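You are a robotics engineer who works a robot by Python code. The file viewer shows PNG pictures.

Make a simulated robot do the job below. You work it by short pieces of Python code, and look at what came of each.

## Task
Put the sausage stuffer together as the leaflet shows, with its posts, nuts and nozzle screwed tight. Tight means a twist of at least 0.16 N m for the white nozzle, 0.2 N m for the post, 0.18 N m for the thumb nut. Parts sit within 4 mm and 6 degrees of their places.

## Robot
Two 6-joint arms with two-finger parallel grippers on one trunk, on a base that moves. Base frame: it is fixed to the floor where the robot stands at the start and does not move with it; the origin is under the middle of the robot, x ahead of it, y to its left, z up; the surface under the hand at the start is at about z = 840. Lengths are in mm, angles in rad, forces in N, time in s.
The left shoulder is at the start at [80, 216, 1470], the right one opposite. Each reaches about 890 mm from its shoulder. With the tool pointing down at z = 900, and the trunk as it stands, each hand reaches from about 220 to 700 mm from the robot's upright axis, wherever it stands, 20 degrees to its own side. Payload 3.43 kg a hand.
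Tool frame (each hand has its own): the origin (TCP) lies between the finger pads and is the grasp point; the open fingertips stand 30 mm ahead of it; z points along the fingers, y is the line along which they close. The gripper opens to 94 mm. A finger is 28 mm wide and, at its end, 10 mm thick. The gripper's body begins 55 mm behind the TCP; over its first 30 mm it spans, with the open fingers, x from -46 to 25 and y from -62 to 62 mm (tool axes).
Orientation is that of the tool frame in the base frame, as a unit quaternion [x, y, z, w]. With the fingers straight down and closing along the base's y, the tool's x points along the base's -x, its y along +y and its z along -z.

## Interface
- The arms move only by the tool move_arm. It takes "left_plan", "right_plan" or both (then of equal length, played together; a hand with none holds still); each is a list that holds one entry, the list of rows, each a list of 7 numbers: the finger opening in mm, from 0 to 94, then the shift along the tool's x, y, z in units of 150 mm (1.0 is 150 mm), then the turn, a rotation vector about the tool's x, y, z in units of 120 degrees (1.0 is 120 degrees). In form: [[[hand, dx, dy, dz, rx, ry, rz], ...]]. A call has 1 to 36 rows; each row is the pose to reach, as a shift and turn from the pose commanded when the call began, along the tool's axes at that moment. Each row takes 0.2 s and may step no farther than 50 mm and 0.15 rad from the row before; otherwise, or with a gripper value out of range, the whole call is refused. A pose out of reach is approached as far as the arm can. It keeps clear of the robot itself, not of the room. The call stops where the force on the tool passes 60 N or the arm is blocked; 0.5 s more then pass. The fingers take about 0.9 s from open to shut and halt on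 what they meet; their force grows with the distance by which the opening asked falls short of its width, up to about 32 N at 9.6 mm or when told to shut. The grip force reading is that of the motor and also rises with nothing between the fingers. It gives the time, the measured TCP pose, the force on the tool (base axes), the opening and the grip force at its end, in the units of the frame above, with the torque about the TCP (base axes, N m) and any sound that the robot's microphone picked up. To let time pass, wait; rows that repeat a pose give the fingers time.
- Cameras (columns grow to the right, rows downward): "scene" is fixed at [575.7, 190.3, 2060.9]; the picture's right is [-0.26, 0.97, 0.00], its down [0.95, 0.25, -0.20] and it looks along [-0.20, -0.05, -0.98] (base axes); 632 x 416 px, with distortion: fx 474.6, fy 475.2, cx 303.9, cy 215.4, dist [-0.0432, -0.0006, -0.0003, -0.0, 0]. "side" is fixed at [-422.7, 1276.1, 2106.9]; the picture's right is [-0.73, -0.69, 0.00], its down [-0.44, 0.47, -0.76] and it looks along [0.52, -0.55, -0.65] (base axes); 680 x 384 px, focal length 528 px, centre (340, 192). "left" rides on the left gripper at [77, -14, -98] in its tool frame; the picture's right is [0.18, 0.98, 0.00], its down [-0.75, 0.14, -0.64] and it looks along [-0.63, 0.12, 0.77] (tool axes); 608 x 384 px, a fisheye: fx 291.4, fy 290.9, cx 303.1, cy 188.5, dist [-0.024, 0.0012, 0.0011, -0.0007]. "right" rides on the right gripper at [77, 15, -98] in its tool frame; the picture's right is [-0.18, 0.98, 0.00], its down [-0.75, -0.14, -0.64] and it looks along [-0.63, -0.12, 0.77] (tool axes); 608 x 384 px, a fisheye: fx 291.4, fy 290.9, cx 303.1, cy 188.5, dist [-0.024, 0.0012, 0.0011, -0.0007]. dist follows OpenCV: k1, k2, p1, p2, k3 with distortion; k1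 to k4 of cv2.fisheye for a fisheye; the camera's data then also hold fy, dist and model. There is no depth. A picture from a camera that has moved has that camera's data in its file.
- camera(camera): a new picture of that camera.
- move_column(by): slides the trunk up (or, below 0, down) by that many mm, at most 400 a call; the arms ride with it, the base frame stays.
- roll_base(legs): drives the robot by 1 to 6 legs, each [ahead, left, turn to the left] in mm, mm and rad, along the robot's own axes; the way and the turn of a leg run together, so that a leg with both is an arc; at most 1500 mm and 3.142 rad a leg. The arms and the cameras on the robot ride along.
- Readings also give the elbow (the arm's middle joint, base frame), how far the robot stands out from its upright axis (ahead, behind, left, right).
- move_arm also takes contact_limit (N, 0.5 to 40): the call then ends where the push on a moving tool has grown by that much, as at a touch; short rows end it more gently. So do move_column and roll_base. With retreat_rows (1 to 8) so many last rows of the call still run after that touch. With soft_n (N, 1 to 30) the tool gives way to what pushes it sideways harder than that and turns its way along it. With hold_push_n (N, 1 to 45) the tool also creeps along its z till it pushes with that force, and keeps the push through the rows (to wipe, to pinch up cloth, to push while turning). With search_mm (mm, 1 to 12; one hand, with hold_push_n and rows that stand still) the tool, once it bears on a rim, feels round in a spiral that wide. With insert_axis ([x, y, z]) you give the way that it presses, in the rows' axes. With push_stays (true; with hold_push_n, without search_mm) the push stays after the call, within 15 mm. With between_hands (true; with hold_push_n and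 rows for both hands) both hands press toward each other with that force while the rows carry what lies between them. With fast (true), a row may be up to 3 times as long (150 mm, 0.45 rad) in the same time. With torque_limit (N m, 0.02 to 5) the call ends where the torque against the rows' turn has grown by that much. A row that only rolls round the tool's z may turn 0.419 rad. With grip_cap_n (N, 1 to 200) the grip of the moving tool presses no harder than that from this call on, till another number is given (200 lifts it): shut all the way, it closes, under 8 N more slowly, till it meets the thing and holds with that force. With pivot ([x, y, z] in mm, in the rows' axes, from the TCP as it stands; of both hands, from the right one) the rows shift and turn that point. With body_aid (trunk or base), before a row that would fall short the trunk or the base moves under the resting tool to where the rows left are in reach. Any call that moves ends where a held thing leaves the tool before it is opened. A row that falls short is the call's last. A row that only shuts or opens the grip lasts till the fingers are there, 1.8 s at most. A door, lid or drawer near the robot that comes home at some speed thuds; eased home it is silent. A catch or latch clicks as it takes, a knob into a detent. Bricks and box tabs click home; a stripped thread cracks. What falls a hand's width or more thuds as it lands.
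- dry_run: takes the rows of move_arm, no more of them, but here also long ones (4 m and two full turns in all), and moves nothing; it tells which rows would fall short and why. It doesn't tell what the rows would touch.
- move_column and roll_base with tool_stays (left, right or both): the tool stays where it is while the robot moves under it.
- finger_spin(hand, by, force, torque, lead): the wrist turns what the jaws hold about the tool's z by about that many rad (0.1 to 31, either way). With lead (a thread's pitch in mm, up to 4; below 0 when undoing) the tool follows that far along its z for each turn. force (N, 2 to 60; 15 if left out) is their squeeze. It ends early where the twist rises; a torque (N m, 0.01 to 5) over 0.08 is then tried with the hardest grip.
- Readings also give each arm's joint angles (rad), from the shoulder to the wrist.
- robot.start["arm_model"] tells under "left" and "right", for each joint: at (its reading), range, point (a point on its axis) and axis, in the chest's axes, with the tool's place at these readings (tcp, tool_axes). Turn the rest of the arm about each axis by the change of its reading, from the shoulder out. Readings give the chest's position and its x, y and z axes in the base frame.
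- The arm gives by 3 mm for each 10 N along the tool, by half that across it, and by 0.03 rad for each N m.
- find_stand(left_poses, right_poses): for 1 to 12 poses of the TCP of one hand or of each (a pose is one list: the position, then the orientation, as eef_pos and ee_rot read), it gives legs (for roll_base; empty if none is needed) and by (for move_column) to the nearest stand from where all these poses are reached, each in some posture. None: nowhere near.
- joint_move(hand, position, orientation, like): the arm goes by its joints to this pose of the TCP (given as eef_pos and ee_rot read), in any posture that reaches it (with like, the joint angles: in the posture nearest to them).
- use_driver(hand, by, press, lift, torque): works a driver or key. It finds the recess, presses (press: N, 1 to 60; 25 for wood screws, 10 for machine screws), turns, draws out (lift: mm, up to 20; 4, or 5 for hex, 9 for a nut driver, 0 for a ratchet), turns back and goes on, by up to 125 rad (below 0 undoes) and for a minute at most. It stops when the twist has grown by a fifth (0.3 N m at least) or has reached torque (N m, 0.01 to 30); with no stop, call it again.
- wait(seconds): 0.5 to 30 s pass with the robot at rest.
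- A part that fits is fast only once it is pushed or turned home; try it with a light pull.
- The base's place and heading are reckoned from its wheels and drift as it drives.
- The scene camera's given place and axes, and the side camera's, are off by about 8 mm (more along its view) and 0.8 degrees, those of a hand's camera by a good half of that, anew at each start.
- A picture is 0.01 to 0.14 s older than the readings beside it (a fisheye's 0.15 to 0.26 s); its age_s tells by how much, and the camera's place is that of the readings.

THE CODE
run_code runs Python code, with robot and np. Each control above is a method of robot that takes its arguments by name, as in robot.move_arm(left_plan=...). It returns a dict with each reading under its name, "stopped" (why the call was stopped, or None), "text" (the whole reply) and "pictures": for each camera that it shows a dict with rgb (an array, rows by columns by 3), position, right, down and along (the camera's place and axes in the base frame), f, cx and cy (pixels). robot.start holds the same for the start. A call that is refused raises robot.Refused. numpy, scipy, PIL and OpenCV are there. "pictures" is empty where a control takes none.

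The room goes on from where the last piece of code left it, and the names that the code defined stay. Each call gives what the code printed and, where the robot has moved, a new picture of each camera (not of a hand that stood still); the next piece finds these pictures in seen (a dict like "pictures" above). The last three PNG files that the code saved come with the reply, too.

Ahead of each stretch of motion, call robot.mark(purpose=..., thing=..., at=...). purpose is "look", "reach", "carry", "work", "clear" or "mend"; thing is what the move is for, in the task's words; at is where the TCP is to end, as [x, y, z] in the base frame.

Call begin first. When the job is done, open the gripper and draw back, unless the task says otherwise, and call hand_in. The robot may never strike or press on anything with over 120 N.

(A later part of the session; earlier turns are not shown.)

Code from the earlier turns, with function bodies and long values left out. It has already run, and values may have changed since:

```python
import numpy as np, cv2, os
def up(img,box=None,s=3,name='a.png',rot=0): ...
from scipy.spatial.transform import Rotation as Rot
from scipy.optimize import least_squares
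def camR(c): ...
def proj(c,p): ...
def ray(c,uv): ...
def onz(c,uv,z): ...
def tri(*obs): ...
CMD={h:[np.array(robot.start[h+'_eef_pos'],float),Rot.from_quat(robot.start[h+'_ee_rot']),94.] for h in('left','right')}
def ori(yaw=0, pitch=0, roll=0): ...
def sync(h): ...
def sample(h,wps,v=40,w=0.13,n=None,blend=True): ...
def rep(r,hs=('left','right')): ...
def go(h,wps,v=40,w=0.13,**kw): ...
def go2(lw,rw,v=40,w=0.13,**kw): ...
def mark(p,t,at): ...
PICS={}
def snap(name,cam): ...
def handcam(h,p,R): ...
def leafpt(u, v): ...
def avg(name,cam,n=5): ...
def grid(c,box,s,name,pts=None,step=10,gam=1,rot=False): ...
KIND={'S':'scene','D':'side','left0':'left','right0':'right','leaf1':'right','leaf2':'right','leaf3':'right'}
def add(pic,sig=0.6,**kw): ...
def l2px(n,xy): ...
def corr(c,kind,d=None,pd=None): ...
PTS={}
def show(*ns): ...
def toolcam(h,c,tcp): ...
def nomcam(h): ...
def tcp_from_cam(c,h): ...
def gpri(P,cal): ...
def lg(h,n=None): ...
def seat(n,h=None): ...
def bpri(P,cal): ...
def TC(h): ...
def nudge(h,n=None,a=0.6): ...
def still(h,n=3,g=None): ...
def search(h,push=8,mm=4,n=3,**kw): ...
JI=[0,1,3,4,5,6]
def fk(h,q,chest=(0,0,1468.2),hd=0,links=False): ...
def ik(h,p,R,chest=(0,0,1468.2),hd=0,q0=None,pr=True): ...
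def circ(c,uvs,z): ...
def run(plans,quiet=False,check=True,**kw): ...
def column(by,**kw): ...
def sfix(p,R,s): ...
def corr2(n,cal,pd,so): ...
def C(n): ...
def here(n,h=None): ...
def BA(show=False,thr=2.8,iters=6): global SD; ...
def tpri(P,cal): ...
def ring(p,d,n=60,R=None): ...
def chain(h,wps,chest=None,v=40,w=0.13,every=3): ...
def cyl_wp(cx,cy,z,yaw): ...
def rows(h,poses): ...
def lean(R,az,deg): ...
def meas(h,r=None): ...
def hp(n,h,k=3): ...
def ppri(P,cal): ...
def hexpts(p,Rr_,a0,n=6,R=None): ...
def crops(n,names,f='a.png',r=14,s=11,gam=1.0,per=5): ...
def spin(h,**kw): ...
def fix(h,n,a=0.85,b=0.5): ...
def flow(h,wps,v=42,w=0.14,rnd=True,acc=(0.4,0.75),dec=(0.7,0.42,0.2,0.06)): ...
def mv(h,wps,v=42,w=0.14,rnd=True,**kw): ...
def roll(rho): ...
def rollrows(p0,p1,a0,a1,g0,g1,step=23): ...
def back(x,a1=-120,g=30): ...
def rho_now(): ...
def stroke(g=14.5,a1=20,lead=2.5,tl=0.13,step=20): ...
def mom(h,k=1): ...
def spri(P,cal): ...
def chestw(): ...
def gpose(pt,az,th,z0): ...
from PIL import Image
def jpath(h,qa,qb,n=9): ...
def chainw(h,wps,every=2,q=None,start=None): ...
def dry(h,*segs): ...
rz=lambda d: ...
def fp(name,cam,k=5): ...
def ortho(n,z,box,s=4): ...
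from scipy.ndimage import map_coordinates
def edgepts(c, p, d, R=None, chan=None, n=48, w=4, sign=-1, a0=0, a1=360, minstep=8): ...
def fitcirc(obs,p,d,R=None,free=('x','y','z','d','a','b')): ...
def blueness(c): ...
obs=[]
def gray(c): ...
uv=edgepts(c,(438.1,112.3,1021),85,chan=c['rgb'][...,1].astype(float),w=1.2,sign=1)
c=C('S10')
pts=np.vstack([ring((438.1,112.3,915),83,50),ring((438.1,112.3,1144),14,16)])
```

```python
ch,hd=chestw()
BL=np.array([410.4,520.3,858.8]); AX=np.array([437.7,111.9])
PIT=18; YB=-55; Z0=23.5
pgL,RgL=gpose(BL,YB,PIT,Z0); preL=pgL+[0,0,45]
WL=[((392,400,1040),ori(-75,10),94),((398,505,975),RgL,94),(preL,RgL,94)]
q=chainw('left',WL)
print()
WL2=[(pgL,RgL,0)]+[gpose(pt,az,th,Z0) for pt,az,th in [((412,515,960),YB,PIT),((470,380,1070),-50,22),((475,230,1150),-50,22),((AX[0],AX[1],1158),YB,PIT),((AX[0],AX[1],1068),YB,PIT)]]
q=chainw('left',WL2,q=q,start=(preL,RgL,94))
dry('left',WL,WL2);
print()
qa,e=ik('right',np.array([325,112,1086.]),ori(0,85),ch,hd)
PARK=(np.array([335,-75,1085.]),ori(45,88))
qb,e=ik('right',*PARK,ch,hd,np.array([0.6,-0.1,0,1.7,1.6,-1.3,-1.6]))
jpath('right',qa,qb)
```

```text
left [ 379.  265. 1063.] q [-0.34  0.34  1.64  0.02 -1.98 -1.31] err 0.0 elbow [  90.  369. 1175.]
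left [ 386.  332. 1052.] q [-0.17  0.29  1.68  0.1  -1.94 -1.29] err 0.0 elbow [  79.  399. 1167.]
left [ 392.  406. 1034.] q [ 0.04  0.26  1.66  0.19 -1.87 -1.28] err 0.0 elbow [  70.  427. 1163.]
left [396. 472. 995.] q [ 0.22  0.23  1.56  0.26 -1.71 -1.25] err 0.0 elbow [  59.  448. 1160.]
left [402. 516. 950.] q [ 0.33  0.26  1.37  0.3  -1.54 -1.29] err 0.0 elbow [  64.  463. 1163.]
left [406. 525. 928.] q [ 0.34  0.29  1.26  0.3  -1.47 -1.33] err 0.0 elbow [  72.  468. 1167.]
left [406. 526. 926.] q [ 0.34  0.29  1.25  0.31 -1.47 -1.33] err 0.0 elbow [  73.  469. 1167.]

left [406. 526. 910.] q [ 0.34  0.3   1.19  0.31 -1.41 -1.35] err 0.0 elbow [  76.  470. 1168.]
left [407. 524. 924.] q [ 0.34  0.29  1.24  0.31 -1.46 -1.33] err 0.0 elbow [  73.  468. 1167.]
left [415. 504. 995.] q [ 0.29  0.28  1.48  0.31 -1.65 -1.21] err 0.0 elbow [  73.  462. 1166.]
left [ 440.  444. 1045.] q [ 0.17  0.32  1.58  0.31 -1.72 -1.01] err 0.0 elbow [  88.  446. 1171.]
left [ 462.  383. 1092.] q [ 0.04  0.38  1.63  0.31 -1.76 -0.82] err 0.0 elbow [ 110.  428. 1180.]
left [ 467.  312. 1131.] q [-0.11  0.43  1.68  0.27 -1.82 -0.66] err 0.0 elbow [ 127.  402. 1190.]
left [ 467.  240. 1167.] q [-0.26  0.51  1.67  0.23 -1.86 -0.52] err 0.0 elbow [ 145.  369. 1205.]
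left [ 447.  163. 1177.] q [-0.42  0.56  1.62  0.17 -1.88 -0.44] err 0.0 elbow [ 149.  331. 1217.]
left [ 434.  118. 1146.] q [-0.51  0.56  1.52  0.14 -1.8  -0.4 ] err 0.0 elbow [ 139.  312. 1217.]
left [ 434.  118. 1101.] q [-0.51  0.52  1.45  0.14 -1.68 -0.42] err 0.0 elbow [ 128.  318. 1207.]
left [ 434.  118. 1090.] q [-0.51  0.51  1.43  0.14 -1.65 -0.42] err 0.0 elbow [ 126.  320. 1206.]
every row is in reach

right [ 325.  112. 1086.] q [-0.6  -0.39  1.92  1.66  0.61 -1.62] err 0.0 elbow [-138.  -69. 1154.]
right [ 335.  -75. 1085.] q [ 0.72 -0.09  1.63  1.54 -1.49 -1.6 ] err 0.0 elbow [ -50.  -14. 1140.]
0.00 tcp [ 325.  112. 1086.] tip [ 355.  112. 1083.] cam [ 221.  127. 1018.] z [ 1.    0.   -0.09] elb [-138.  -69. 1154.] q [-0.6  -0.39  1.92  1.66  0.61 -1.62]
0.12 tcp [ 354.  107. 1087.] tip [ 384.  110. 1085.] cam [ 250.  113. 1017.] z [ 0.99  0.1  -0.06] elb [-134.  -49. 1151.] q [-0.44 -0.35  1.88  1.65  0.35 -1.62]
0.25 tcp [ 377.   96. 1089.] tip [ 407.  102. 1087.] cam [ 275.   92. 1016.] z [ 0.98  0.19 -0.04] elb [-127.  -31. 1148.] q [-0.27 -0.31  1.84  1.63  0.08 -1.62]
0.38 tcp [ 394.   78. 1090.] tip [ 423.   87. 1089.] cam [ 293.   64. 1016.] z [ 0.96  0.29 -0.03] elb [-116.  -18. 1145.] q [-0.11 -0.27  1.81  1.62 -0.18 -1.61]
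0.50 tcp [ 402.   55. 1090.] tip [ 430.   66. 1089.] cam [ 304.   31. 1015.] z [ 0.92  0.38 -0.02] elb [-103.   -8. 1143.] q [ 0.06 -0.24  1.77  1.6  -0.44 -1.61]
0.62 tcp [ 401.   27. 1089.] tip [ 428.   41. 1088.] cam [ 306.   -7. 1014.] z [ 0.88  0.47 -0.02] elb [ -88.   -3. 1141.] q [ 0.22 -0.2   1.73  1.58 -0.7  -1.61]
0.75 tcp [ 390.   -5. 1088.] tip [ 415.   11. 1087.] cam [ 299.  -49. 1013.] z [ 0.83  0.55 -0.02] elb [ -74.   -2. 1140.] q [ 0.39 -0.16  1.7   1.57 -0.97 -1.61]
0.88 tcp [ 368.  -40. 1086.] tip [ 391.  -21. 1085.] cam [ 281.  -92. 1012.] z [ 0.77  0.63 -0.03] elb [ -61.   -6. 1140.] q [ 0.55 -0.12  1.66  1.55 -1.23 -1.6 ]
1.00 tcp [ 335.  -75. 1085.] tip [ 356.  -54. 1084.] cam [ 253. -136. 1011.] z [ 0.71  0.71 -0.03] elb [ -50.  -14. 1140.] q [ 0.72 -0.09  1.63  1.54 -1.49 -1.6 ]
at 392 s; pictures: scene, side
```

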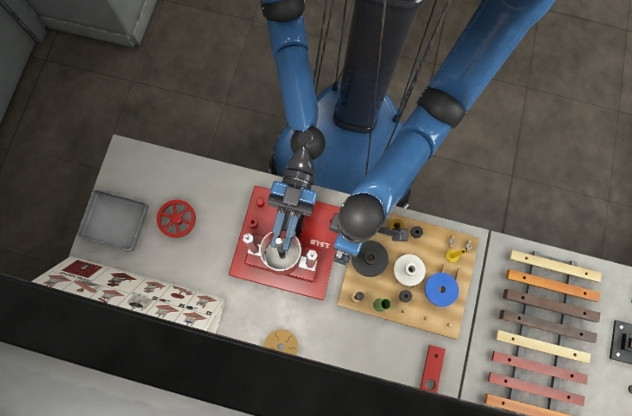

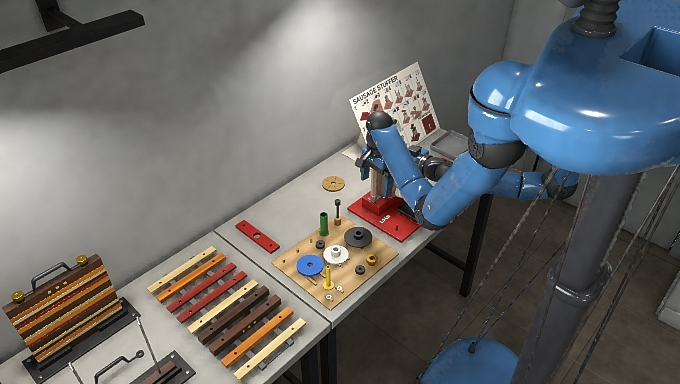

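```python
def wrist_path(h,P,Qw,q0):
    out=[]; q=q0.copy()
    for p,w in zip(P,Qw):
        def f(x):
            qq=np.array([x[0],x[1],0,x[2],*w]); return fk(h,qq,ch,hd)[0]-p
        s=least_squares(f,q[[0,1,3]]); q=np.array([s.x[0],s.x[1],0,s.x[2],*w]); out.append((p,fk(h,q,ch,hd)[1],q.copy()))
    return out
PARK=(np.array([330,-80,1085.]),ori(40,88))
qb,e=ik('right',*PARK,ch,hd,qb)
p0,R0,_=CMD['right']
qa,e=ik('right',np.array([345,108,1084.]),R0,ch,hd)
old=CMD['right']; CMD['right']=[p0,R0,44]
ps=flow('right',[((345,108,1084),R0,44,26),((318,40,1085),R0,44,26),(PARK[0],R0,44,26)]); CMD['right']=old
P=np.array([p for p,_,_ in ps]); k=int(np.argmax(P[:,0]<352))
s=np.r_[0,np.cumsum(np.linalg.norm(np.diff(P[k:],axis=0),axis=1))]; s/=s[-1]
qk,e=ik('right',P[k],R0,ch,hd)
wp=wrist_path('right',P[k:],[qk[4:]*(1-a)+qb[4:]*a for a in s],qk)
PR=[(p0,R0,30),(p0,R0,44),(p0,R0,44)]+[(p,R0,44) for p in P[:k]]+[(p,R,44) for p,R,q in wp]
for p,R,q in wp: print(p.round(),R.apply([0,0,1]).round(2),q[JI].round(2),fk('right',q,ch,hd,True)[2][2].round())
print(len(PR),max((a[1].inv()*b[1]).magnitude() for a,b in zip(PR,PR[1:])))
PL=flow('left',WL,v=30); print(len(PL))
n=max(len(PL),len(PR)); PL=[tuple(CMD['left'])]*(n-len(PL))+PL; PR=PR+[PR[-1]]*(n-len(PR))
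print(robot.dry_run(left_plan=[rows('left',PL)],right_plan=[rows('right',PR)])['text'])
```

```text
right [ 330.  -80. 1085.] q [ 0.73 -0.14  1.67  1.54 -1.42 -1.6 ] err 0.0 elbow [ -63.   -2. 1140.]
right [ 345.  108. 1084.] q [-0.54 -0.35  1.88  1.68  0.55 -1.65] err 0.0 elbow [-129.  -56. 1150.]
right [ 343.   98. 1084.] q [-0.51 -0.36  1.89  1.67  0.52 -1.64] err 0.0 elbow [-136.  -57. 1152.]
[ 343.   98. 1084.] [ 1.   -0.   -0.09] [-0.51 -0.36  1.89  1.67  0.52 -1.64] [-136.  -57. 1152.]
[ 333.   77. 1084.] [ 0.99  0.09 -0.08] [-0.35 -0.44  1.94  1.65  0.26 -1.64] [-165.  -52. 1160.]
[ 324.   53. 1085.] [ 0.98  0.17 -0.08] [-0.16 -0.48  1.97  1.64 -0.   -1.63] [-187.  -33. 1165.]
[ 320.   29. 1085.] [ 0.97  0.22 -0.08] [ 0.04 -0.49  1.97  1.62 -0.26 -1.63] [-192.   -5. 1167.]
[ 322.    4. 1085.] [ 0.96  0.28 -0.06] [ 0.25 -0.46  1.94  1.6  -0.52 -1.62] [-179.   20. 1163.]
[ 324.  -21. 1085.] [ 0.93  0.36 -0.05] [ 0.43 -0.41  1.9   1.58 -0.79 -1.61] [-153.   34. 1156.]
[ 327.  -46. 1085.] [ 0.89  0.46 -0.03] [ 0.59 -0.32  1.83  1.57 -1.06 -1.61] [-119.   32. 1148.]
[ 328.  -63. 1085.] [ 0.84  0.55 -0.03] [ 0.67 -0.23  1.76  1.55 -1.24 -1.6 ] [ -92.   19. 1143.]
[ 329.  -74. 1085.] [ 0.8   0.6  -0.03] [ 0.71 -0.18  1.71  1.54 -1.35 -1.6 ] [ -74.    7. 1141.]
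[ 330.  -79. 1085.] [ 0.77  0.63 -0.03] [ 0.73 -0.15  1.68  1.54 -1.41 -1.6 ] [ -66.    0. 1140.]
[ 330.  -80. 1085.] [ 0.77  0.64 -0.03] [ 0.73 -0.14  1.67  1.54 -1.42 -1.6 ] [ -63.   -2. 1140.]
17 0.11162589993111581
15
right hand would fall short: row 12, 13, 14, 15, 16, 17 (row 12: the arm would meet the robot's body; short by 6.0 mm and 0.017 rad; another posture of the arm reaches the last pose; with body_aid the robot looks for a place from which the rows are in reach)
at 392 s; pictures: scene, side
```

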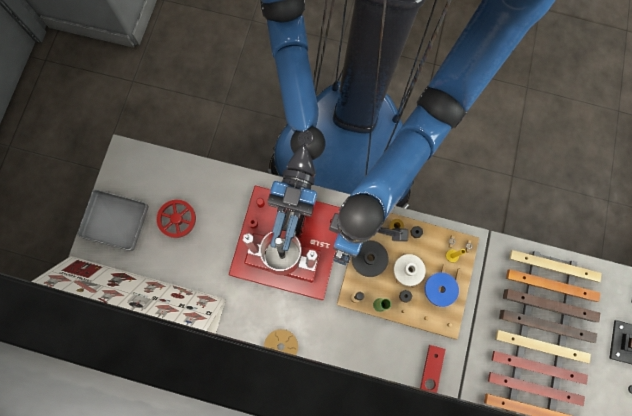

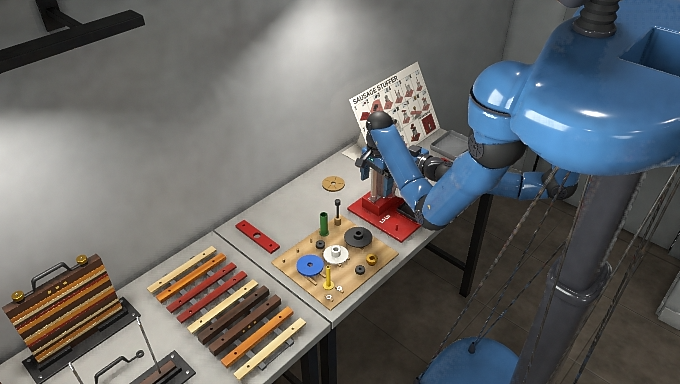

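```python
PARK=(np.array([352,-85,1088.]),ori(38,88))
qb,e=ik('right',*PARK,ch,hd,qb)
old=CMD['right']; CMD['right']=[p0,R0,44]
ps=flow('right',[((358,110,1084),R0,44,24),((346,50,1088),R0,44,26),(PARK[0],R0,44,26)]); CMD['right']=old
P=np.array([p for p,_,_ in ps]); k=int(np.argmax(P[:,0]<372))
s=np.r_[0,np.cumsum(np.linalg.norm(np.diff(P[k:],axis=0),axis=1))]; s/=s[-1]
qk,e=ik('right',P[k],R0,ch,hd)
wp=wrist_path('right',P[k:],[qk[4:]*(1-a)+qb[4:]*a for a in s],qk)
PR=[(p0,R0,30),(p0,R0,44),(p0,R0,44)]+[(p,R0,44) for p in P[:k]]+[(p,R,44) for p,R,q in wp]
print(P[:k].round())
for p,R,q in wp: print(p.round(),R.apply([0,0,1]).round(2),q[JI].round(2),fk('right',q,ch,hd,True)[2][2].round())
PL=flow('left',WL,v=30)
n=max(len(PL),len(PR)); PL=[tuple(CMD['left'])]*(n-len(PL))+PL; PR=PR+[PR[-1]]*(n-len(PR))
print(robot.dry_run(left_plan=[rows('left',PL)],right_plan=[rows('right',PR)])['text'])
```

```text
right [ 352.  -85. 1088.] q [ 0.7  -0.1   1.65  1.54 -1.35 -1.59] err 0.0 elbow [ -54.  -10. 1139.]
right [ 368.  109. 1083.] q [-0.49 -0.29  1.83  1.7   0.51 -1.68] err 0.0 elbow [-114.  -43. 1146.]
[[ 406.  112. 1079.]
 [ 389.  111. 1081.]]
[ 368.  109. 1083.] [ 1.   -0.   -0.09] [-0.49 -0.29  1.83  1.7   0.51 -1.68] [-114.  -43. 1146.]
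[ 355.   95. 1085.] [ 0.99  0.08 -0.08] [-0.4  -0.36  1.89  1.69  0.33 -1.67] [-138.  -47. 1151.]
[ 350.   71. 1087.] [ 0.99  0.15 -0.07] [-0.24 -0.4   1.91  1.67  0.1  -1.66] [-157.  -37. 1155.]
[ 347.   47. 1088.] [ 0.98  0.2  -0.06] [-0.07 -0.42  1.92  1.65 -0.12 -1.65] [-167.  -19. 1158.]
[ 347.   23. 1088.] [ 0.97  0.25 -0.05] [ 0.1  -0.41  1.91  1.63 -0.35 -1.64] [-164.   -0. 1157.]
[ 348.   -2. 1088.] [ 0.95  0.31 -0.04] [ 0.27 -0.38  1.88  1.61 -0.58 -1.62] [-150.   15. 1153.]
[ 349.  -27. 1088.] [ 0.92  0.38 -0.03] [ 0.42 -0.33  1.84  1.59 -0.81 -1.61] [-128.   23. 1149.]
[ 350.  -51. 1088.] [ 0.88  0.47 -0.02] [ 0.56 -0.25  1.78  1.57 -1.04 -1.6 ] [-100.   18. 1144.]
[ 351.  -68. 1088.] [ 0.84  0.54 -0.03] [ 0.64 -0.18  1.72  1.55 -1.2  -1.59] [ -77.    7. 1141.]
[ 352.  -79. 1088.] [ 0.81  0.59 -0.03] [ 0.68 -0.13  1.68  1.55 -1.29 -1.59] [ -63.   -3. 1140.]
[ 352.  -84. 1088.] [ 0.79  0.61 -0.03] [ 0.69 -0.11  1.66  1.54 -1.34 -1.59] [ -56.   -8. 1140.]
[ 352.  -85. 1088.] [ 0.79  0.62 -0.03] [ 0.7  -0.1   1.65  1.54 -1.35 -1.59] [ -54.  -10. 1139.]
every row is in reach
at 392 s; pictures: scene, side
```

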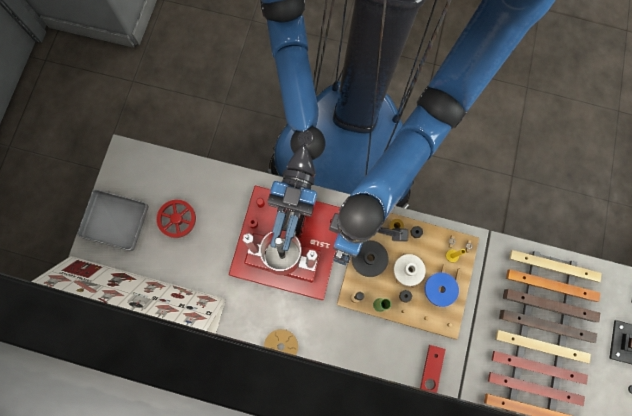

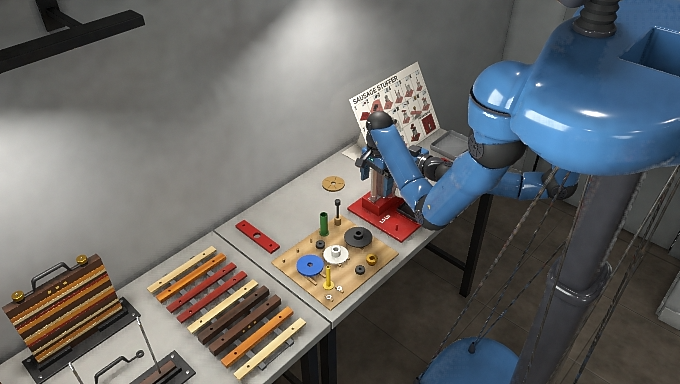

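```python
mark('clear','spindle',PARK[0])
run({'right':[(p0,R0,44)]},quiet=True)
r=run({'right':PR[3:]})
mark('reach','blue seal disc',pgL)
r=mv('left',WL)
hp('bl1','left'); hp('ob1','right'); fp('S11','scene'); lg('left','bl1')
c=C('ob1')
pts=np.vstack([ring((*AX,1144),14,16),ring((438.1,111.8,1021),91,60),ring((438,183.1,1097),8,10),ring((438.1,42.4,1097),8,10)])
grid(c,(200,0,560,220),3.5,'a.png',proj(c,pts),step=20,gam=0.9)
c=C('bl1'); grid(c,(130,0,480,270),3.5,'b.png',proj(c,ring((410.4,520.3,862.5),85.3)),step=20)
```

```text
t 396.7 stopped: None
  right [ 352.76  -84.63 1089.8 ] z [0.784, 0.62, -0.033] yaw 38.3 F [0.3, -0.1, 0.0] M [-0.01, 0.0, 0.01] w 44.0 gf 0.0 q [0.693, -0.099, 0.0, 1.651, 1.543, -1.353, -1.583]
  > right joints allow a turn about the tool's z of: [4.538, -1.396]
t 399.6 stopped: None
  left [406.18 525.38 924.5 ] z [0.174, -0.253, -0.952] yaw -55.0 F [0.1, 0.2, 0.3] M [-0.01, -0.01, 0.0] w 93.1 gf 0.0 q [0.344, 0.288, 0.0, 1.255, 0.304, -1.466, -1.328]
  > left joints allow a turn about the tool's z of: [1.571, -4.189]
read-cmd / cam-cmd [-0.05 -0.87 -1.65] [ 0.03  0.21 -0.01] [-1.78  0.42 -1.9 ] [-0.04  0.07  0.13]
at 400 s; pictures: scene, right, left, side, a.png, b.png
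```

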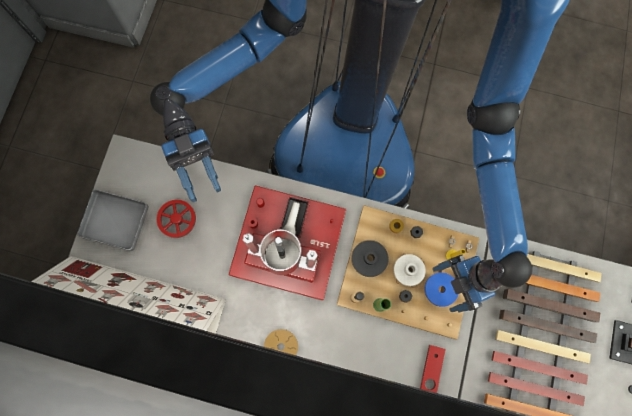

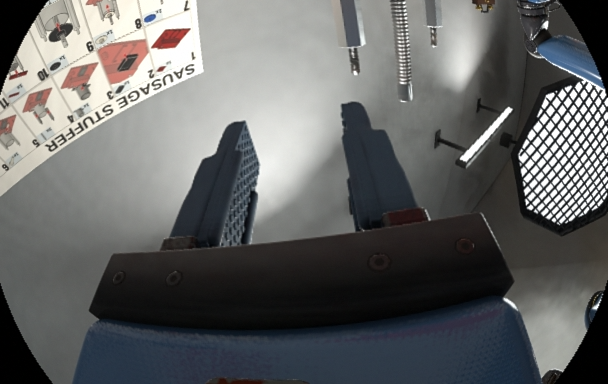

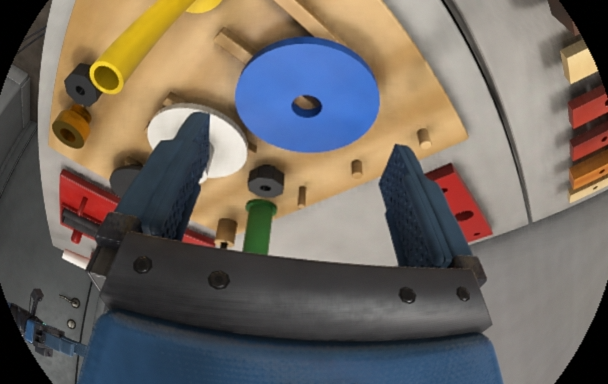

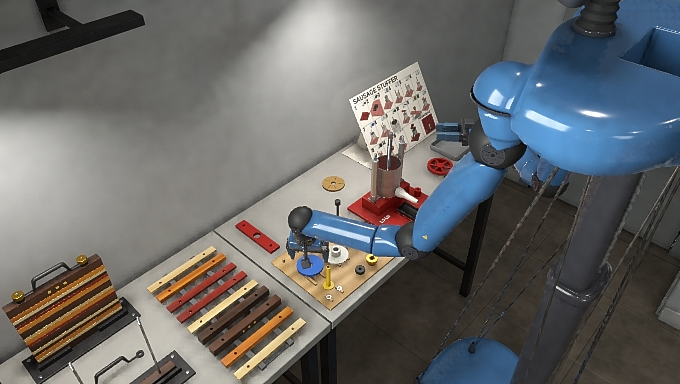

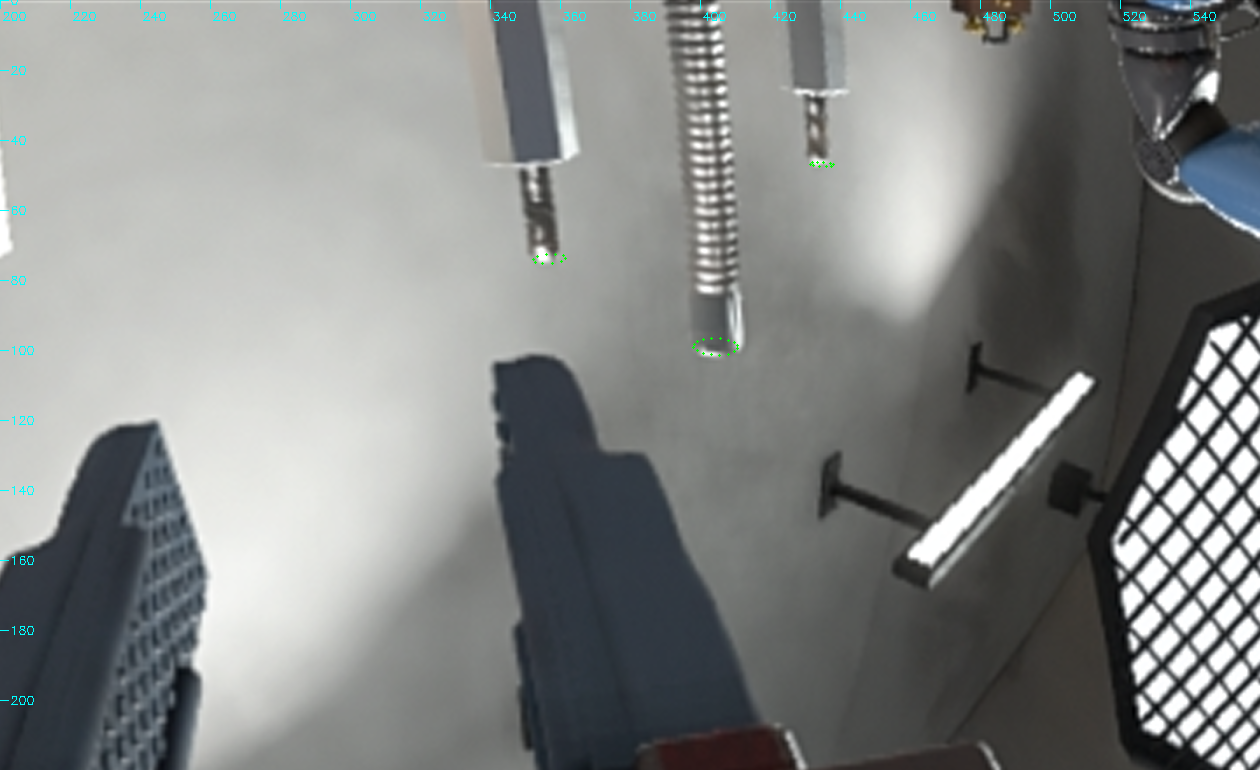

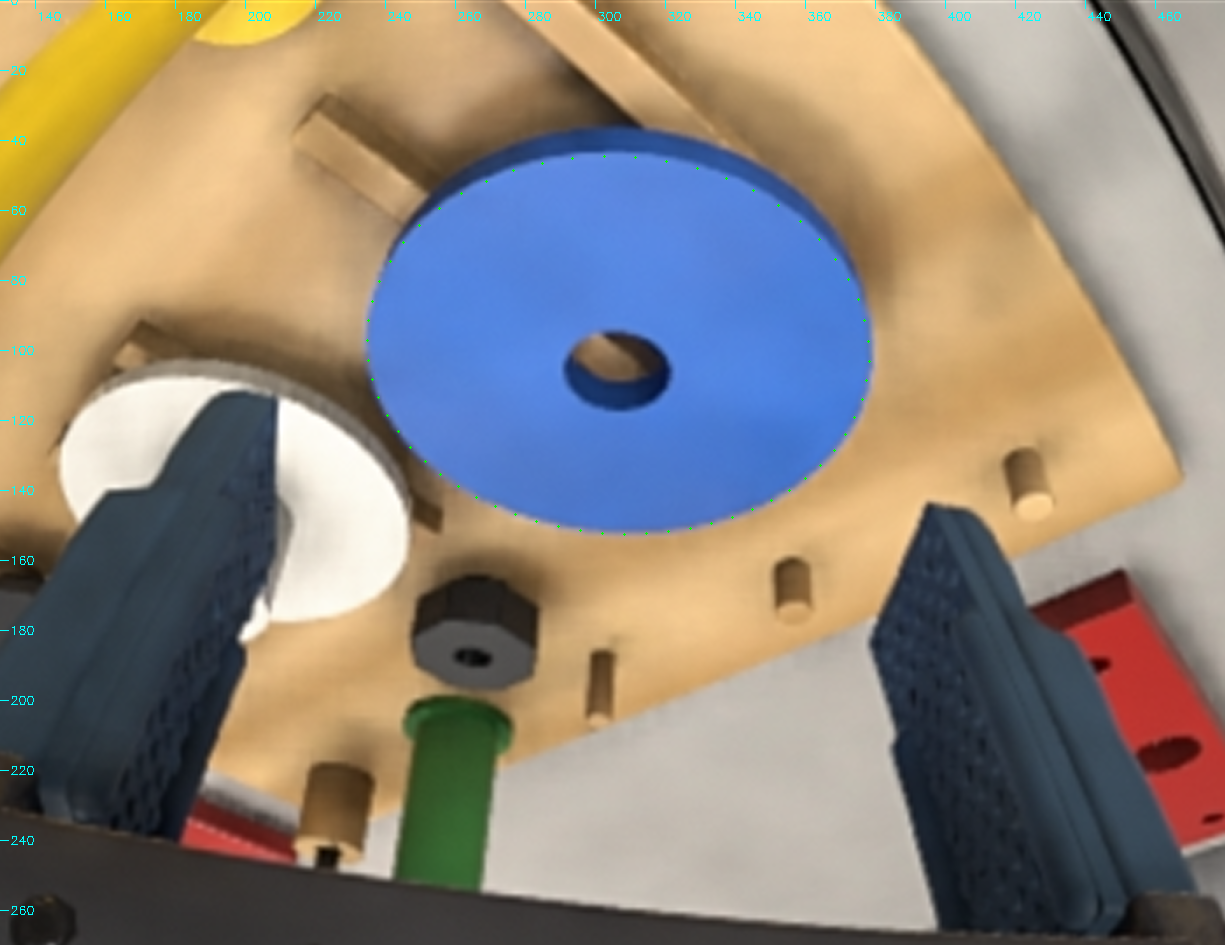

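```python
c=C('bl1'); uv=edgepts(c,(410.4,520.3,862.5),85.3,chan=c['rgb'][...,2].astype(float),w=3,sign=0)
Pd,D,_=fitcirc([(c,uv)],(410.4,520.3,862.5),85.3,free=('x','y','d'))
uv=edgepts(c,(410.4,520.3,862.5),17.8,chan=c['rgb'][...,2].astype(float),w=2,sign=1)
fitcirc([(c,uv)],(410.4,520.3,862.5),17.8,free=('x','y','d'))
nudge('left','bl1',0.4)
pgL,RgL=gpose((Pd[0],Pd[1],859.7),YB,PIT,Z0)
r=mv('left',[(pgL,RgL,94)],v=20)
hp('bl2','left'); lg('left','bl2')
c=C('bl2'); grid(c,(130,0,480,270),3.5,'b.png',proj(c,ring(Pd,85.3)),step=20)
def intool(h,n,P):
    p,R=here(n,h); return R.inv().apply(np.array(P)-p)
uv=edgepts(c,Pd,85.3,chan=c['rgb'][...,2].astype(float),w=4,sign=0)
P2,D2,_=fitcirc([(c,uv)],Pd,85.3,free=('x','y','z')); print(intool('left','bl2',P2-[0,0,3]))
```

```text
{'x': 410.76, 'y': 520.53, 'z': 862.5, 'd': 86.86, 'a': 0.0, 'b': 0.0} rms 0.22 n 48
{'x': 410.28, 'y': 520.64, 'z': 862.5, 'd': 17.83, 'a': 0.0, 'b': 0.0} rms 0.15 n 48
t 401.2 stopped: None
  left [406.68 524.78 882.7 ] z [0.182, -0.254, -0.95] yaw -54.9 F [0.9, 0.0, -1.2] M [0.02, 0.02, 0.0] w 93.1 gf 0.2 q [0.344, 0.316, 0.0, 1.077, 0.314, -1.318, -1.377]
  > left joints allow a turn about the tool's z of: [1.571, -4.363]
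read-cmd / cam-cmd [ 0.09 -1.7   0.65] [-0.1  -0.24  0.14] [ 0.34 -0.69  0.39] [-0.08 -0.35  0.18]
{'x': 411.18, 'y': 521.3, 'z': 864.1, 'd': 85.3, 'a': 0.0, 'b': 0.0} rms 0.28 n 48
[ 0.88  0.79 22.18]
at 401 s; pictures: scene, left, side, b.png
```

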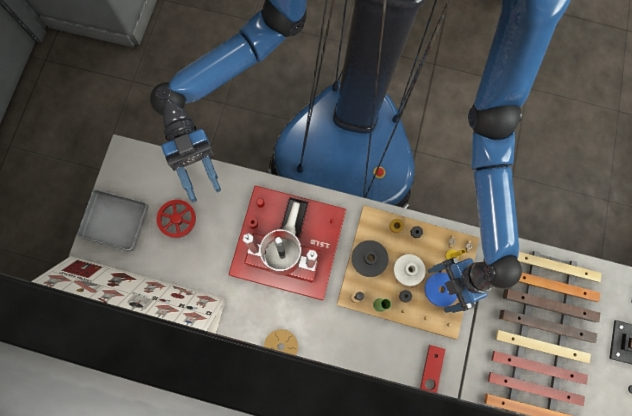

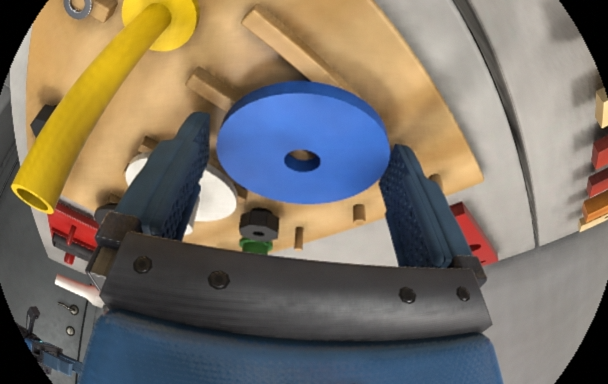

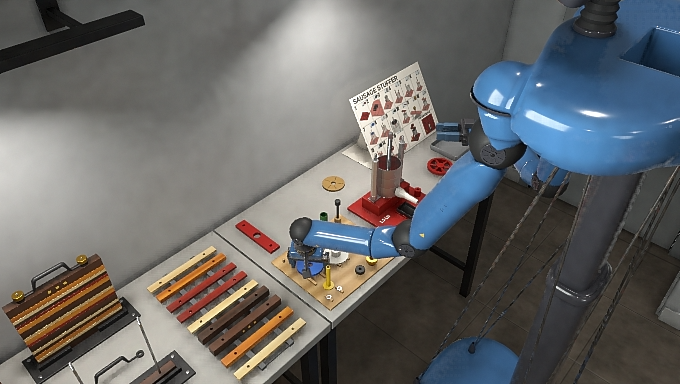

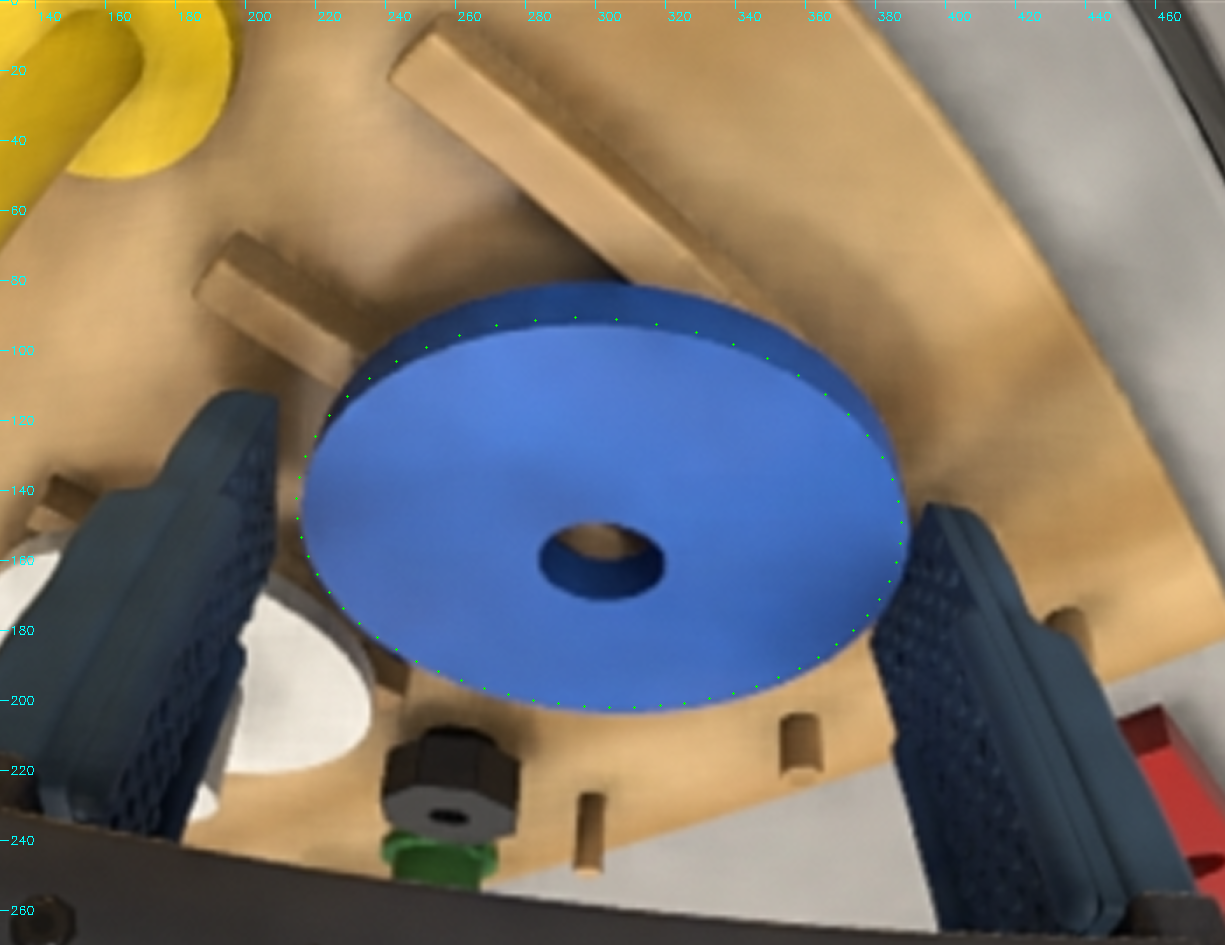

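```python
p,R,g=CMD['left']
run({'left':[(p,R,70)]})
mark('carry','blue seal disc',gpose((*AX,1068),YB,PIT,Z0)[0])
r=mv('left',[(p+[0,0,22],R,70)],v=12)
hp('bl3','left')
tc=dict(TC('left')); tc['rgb']=PICS['bl3']['rgb']
Rd=RgL.inv()   # level plane in tool axes
P0=np.array([0.9,0,22.2])+Rd.apply([0,0,3])
uv=edgepts(tc,P0,85.3,R=Rd,chan=tc['rgb'][...,2].astype(float),w=4,sign=0)
Pt,Dt,Rt=fitcirc([(tc,uv)],P0,85.3,R=Rd,free=('x','y','z','a','b'))
grid(tc,(130,0,480,270),3.5,'b.png',np.vstack([proj(tc,ring(Pt,85.3,60,Rt)),proj(tc,ring(Pt,17.8,30,Rt))]),step=20)
```

```text
t 401.9 stopped: None
  left [406.98 524.78 882.3 ] z [0.182, -0.254, -0.95] yaw -54.9 F [0.4, 0.4, -0.4] M [-0.01, 0.01, 0.03] w 83.7 gf 31.7 q [0.342, 0.316, 0.0, 1.077, 0.314, -1.316, -1.377]
  > left_mean force: [0.17, -0.03, 0.1]
  > right_mean force: [-0.33, 0.07, 0.14]
  > left joints allow a turn about the tool's z of: [1.571, -4.363]
t 403.5 stopped: None
  left [405.88 526.78 904.  ] z [0.182, -0.254, -0.95] yaw -54.9 F [0.1, -0.4, -0.5] M [-0.04, 0.02, 0.01] w 83.7 gf 32.1 q [0.346, 0.298, 0.0, 1.175, 0.309, -1.393, -1.354]
  > left joints allow a turn about the tool's z of: [1.571, -4.363]
{'x': -0.34, 'y': -0.15, 'z': 18.97, 'd': 85.3, 'a': 0.09, 'b': 0.02} rms 0.25 n 48
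at 404 s; pictures: scene, left, side, b.png
```

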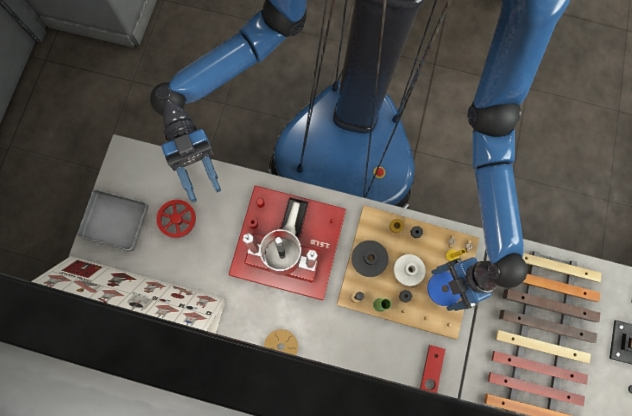

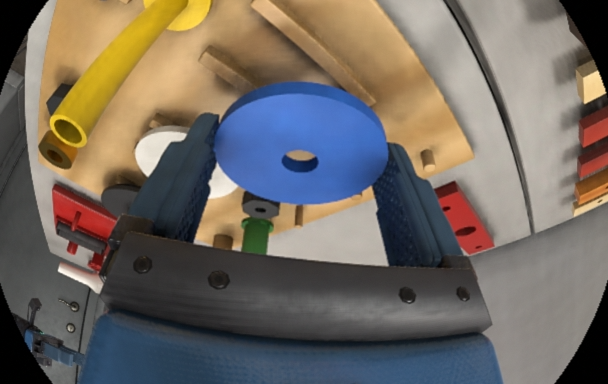

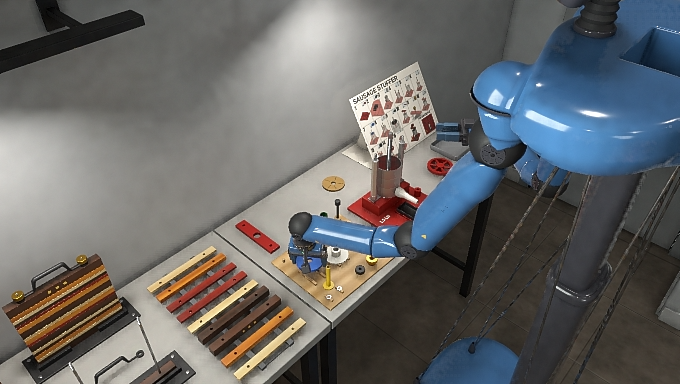

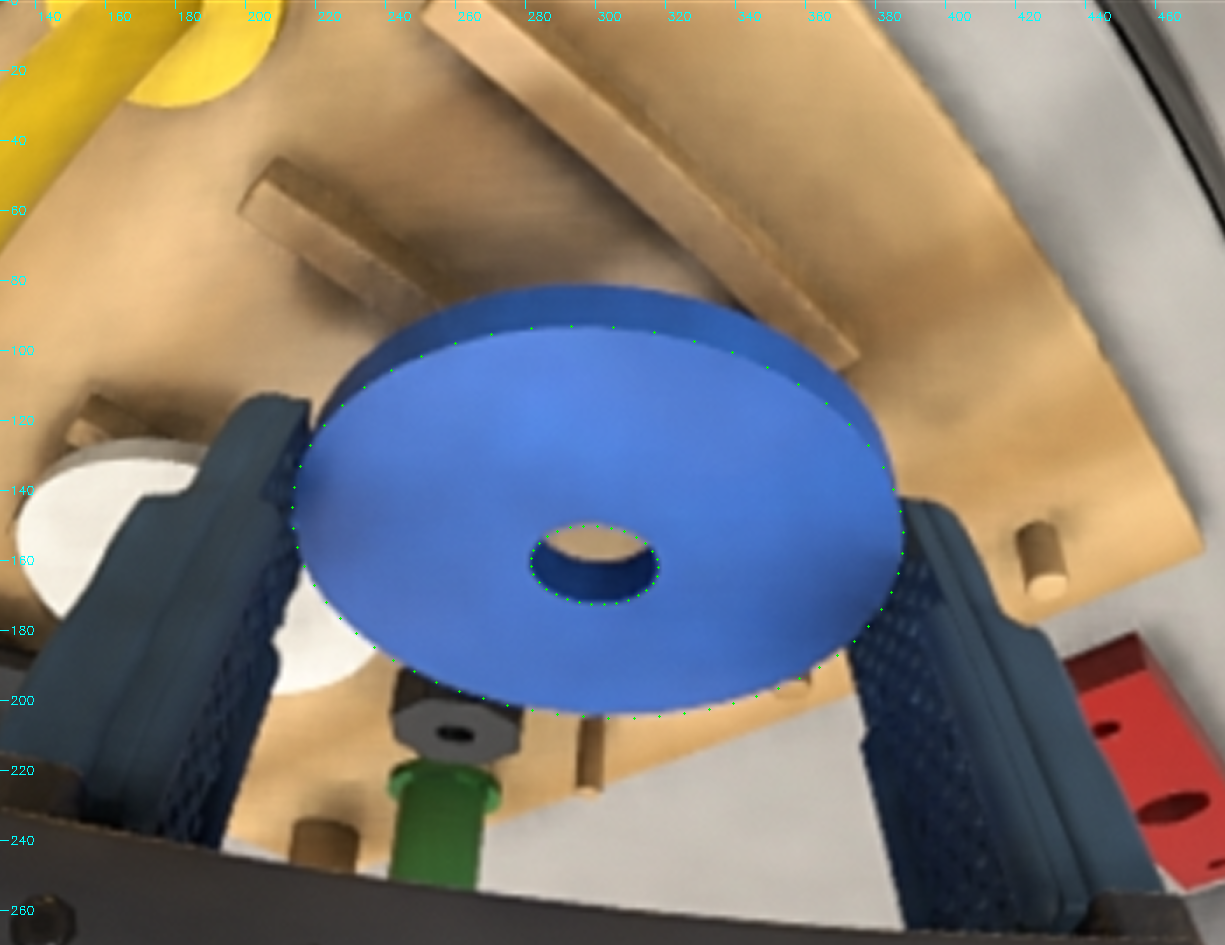

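```python
fp('S12','scene',8); fp('D12','side',8); hp('ob2','right',5)
SPT=np.array([*AX,1144.])
ims=[]
for n,r_,s_ in(('S12',12,18),('D12',12,18),('ob2',18,12)):
    c=C(n); uv=proj(c,SPT)[0]; x0,y0=int(uv[0])-r_,int(uv[1])-r_
    ims.append(grid(c,(x0,y0,x0+2*r_,y0+2*r_),s_,None,proj(c,np.vstack([ring(SPT,15,24),SPT[None]])),step=5)); print(n,uv)
row1=np.hstack(ims); ims=[]
for n,P,r_,s_ in(('S12',(438,183.1,1097),12,18),('S12',(438.1,42.4,1097),12,18),('ob2',(438.1,42.4,1097),18,12)):
    c=C(n); uv=proj(c,P)[0]; x0,y0=int(uv[0])-r_,int(uv[1])-r_
    ims.append(grid(c,(x0,y0,x0+2*r_,y0+2*r_),s_,None,proj(c,np.vstack([ring(P,8,16),[P]])),step=5)); print(n,uv)
Image.fromarray(np.vstack([row1,np.hstack(ims)])).save('a.png')
```

```text
S12 [277.37 240.19]
D12 [389.94 132.34]
ob2 [404.53  98.92]
S12 [311.89 252.89]
S12 [245.96 235.59]
ob2 [356.95  73.86]
at 404 s; pictures: a.png
```

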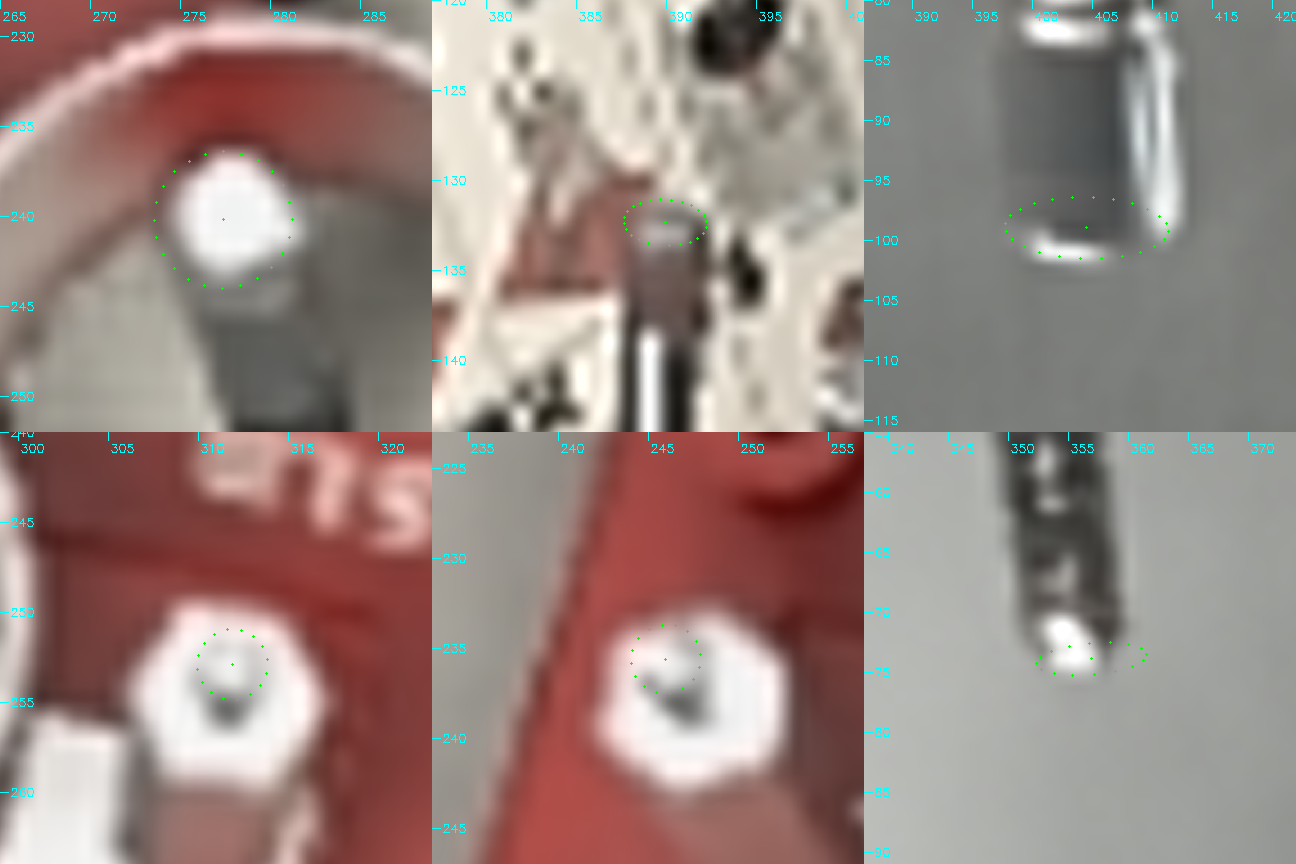

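```python
SPT=np.array([436.6,112.3,1144.])
OFF=np.array([-0.5,-0.1,19.2])+Rd.apply([0,0,-6])   # centre of the disc's underside, tool frame
def hold(pt,R,off): return np.array(pt,float)-R.apply(off),R
Rm=ori(-50,21)
WL2=[hold((414,512,965),RgL,OFF),hold((470,380,1070),Rm,OFF),hold((472,225,1158),Rm,OFF),hold(SPT+[0,0,12],RgL,OFF)+(None,28)]
r=mv('left',WL2,v=38)
hp('bl4','left'); hp('ob3','right'); fp('S13','scene'); lg('left','bl4')
c=C('ob3'); P=SPT+[0,0,12]
grid(c,(345,70,465,140),11,'a.png',proj(c,np.vstack([ring(SPT,15,24),ring(P,85.5,60),ring(P,18,24)])),step=10,gam=0.7)
c=C('bl4'); grid(c,(200,0,400,210),5,'b.png',proj(c,np.vstack([ring(SPT,15,24),ring(SPT-[0,0,70],16,24),ring(SPT-[0,0,90],16,24),ring(P+[0,0,6],18,24),ring((438.1,111.8,1021),89.2,90)])),step=20)
```

```text
t 408.0 stopped: None
  left [ 433.94  115.94 1180.1 ] z [0.18, -0.254, -0.95] yaw -55.1 F [-0.2, -0.7, -0.6] M [0.03, -0.05, 0.0] w 83.7 gf 32.4 q [-0.515, 0.604, 0.0, 1.567, 0.14, -1.88, -0.389]
  > left joints allow a turn about the tool's z of: [2.618, -3.316]
Traceback (most recent call last):
  File "code15", line 10, in lg
    if n: q,Q=here(n); e+=[q-CMD[h][0],np.degrees((Q*CMD[h][1].inv()).as_rotvec())]
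              ~~~~^^^
  File "code27", line 13, in here
    h=h or KIND[n]; p,R=tcp_from_cam(PICS[n],h); d=PD.get(n)
                        ~~~~~~~~~~~~^^^^^^^^^^^
  File "code13", line 7, in tcp_from_cam
    n=nomcam(h); R=Rot.from_matrix(camR(c)@camR(n).T); return c['position']-R.apply(n['position']),R
  File "code13", line 5, in nomcam
    return dict(P0[h],position=np.array([77,14.5*s,-98.]),right=r_,along=a,down=np.cross(a,r_))
                ~~^^^
IndexError: only integers, slices (`:`), ellipsis (`...`), numpy.newaxis (`None`) and integer or boolean arrays are valid indices
at 408 s; pictures: scene, left, side
```

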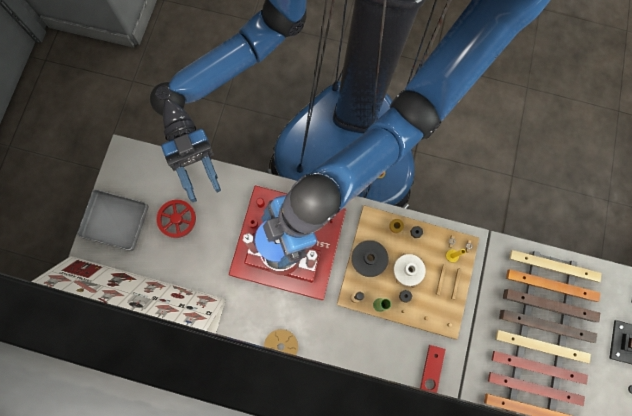

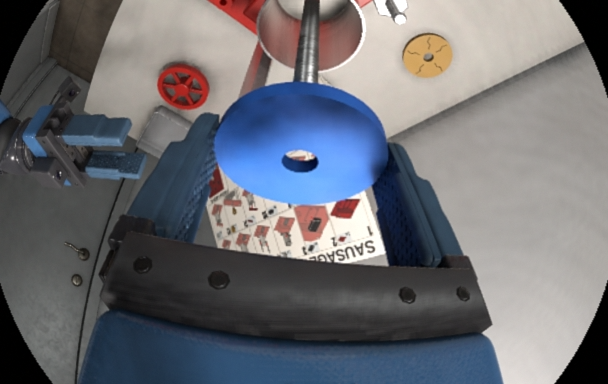

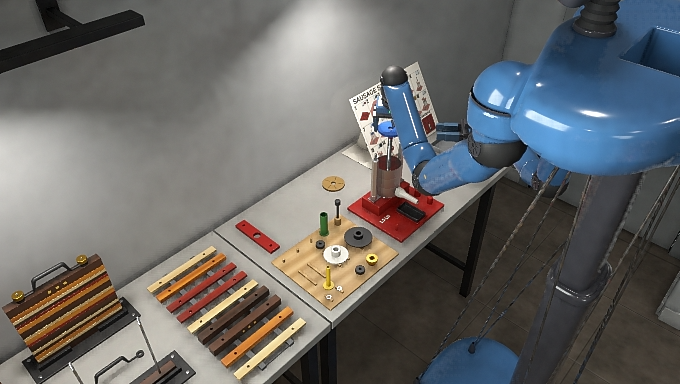

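```python
P0=robot.start['pictures']
import types
used=set()
def names(co):
    s=set(co.co_names)
    for k in co.co_consts:
        if isinstance(k,types.CodeType): s|=names(k)
    return s
for k,f in list(globals().items()):
    if isinstance(f,types.FunctionType) and f.__globals__ is globals(): used|=names(f.__code__)
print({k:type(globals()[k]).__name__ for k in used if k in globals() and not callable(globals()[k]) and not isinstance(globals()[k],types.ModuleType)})
lg('left','bl4')
c=C('ob3'); Pq=SPT+[0,0,12]
grid(c,(345,70,465,140),11,'a.png',proj(c,np.vstack([ring(SPT,15,24),ring(Pq,85.5,60),ring(Pq,18,24)])),step=10,gam=0.7)
c=C('bl4'); grid(c,(200,0,400,210),5,'b.png',proj(c,np.vstack([ring(SPT,15,24),ring(SPT-[0,0,70],16,24),ring(SPT-[0,0,90],16,24),ring(Pq+[0,0,6],18,24),ring((438.1,111.8,1021),89.2,90)])),step=20)
```

```text
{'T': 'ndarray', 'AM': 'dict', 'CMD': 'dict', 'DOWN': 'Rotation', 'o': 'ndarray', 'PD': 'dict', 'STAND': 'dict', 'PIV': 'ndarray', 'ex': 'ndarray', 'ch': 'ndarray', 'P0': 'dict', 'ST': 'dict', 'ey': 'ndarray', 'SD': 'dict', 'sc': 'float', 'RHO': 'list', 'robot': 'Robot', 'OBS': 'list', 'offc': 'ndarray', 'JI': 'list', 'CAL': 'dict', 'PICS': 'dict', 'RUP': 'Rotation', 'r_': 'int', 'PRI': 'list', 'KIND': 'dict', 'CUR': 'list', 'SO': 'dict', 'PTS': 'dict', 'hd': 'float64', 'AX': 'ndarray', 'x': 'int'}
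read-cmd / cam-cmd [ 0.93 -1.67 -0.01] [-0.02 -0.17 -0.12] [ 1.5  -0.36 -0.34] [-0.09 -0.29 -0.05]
at 408 s; pictures: a.png, b.png
```

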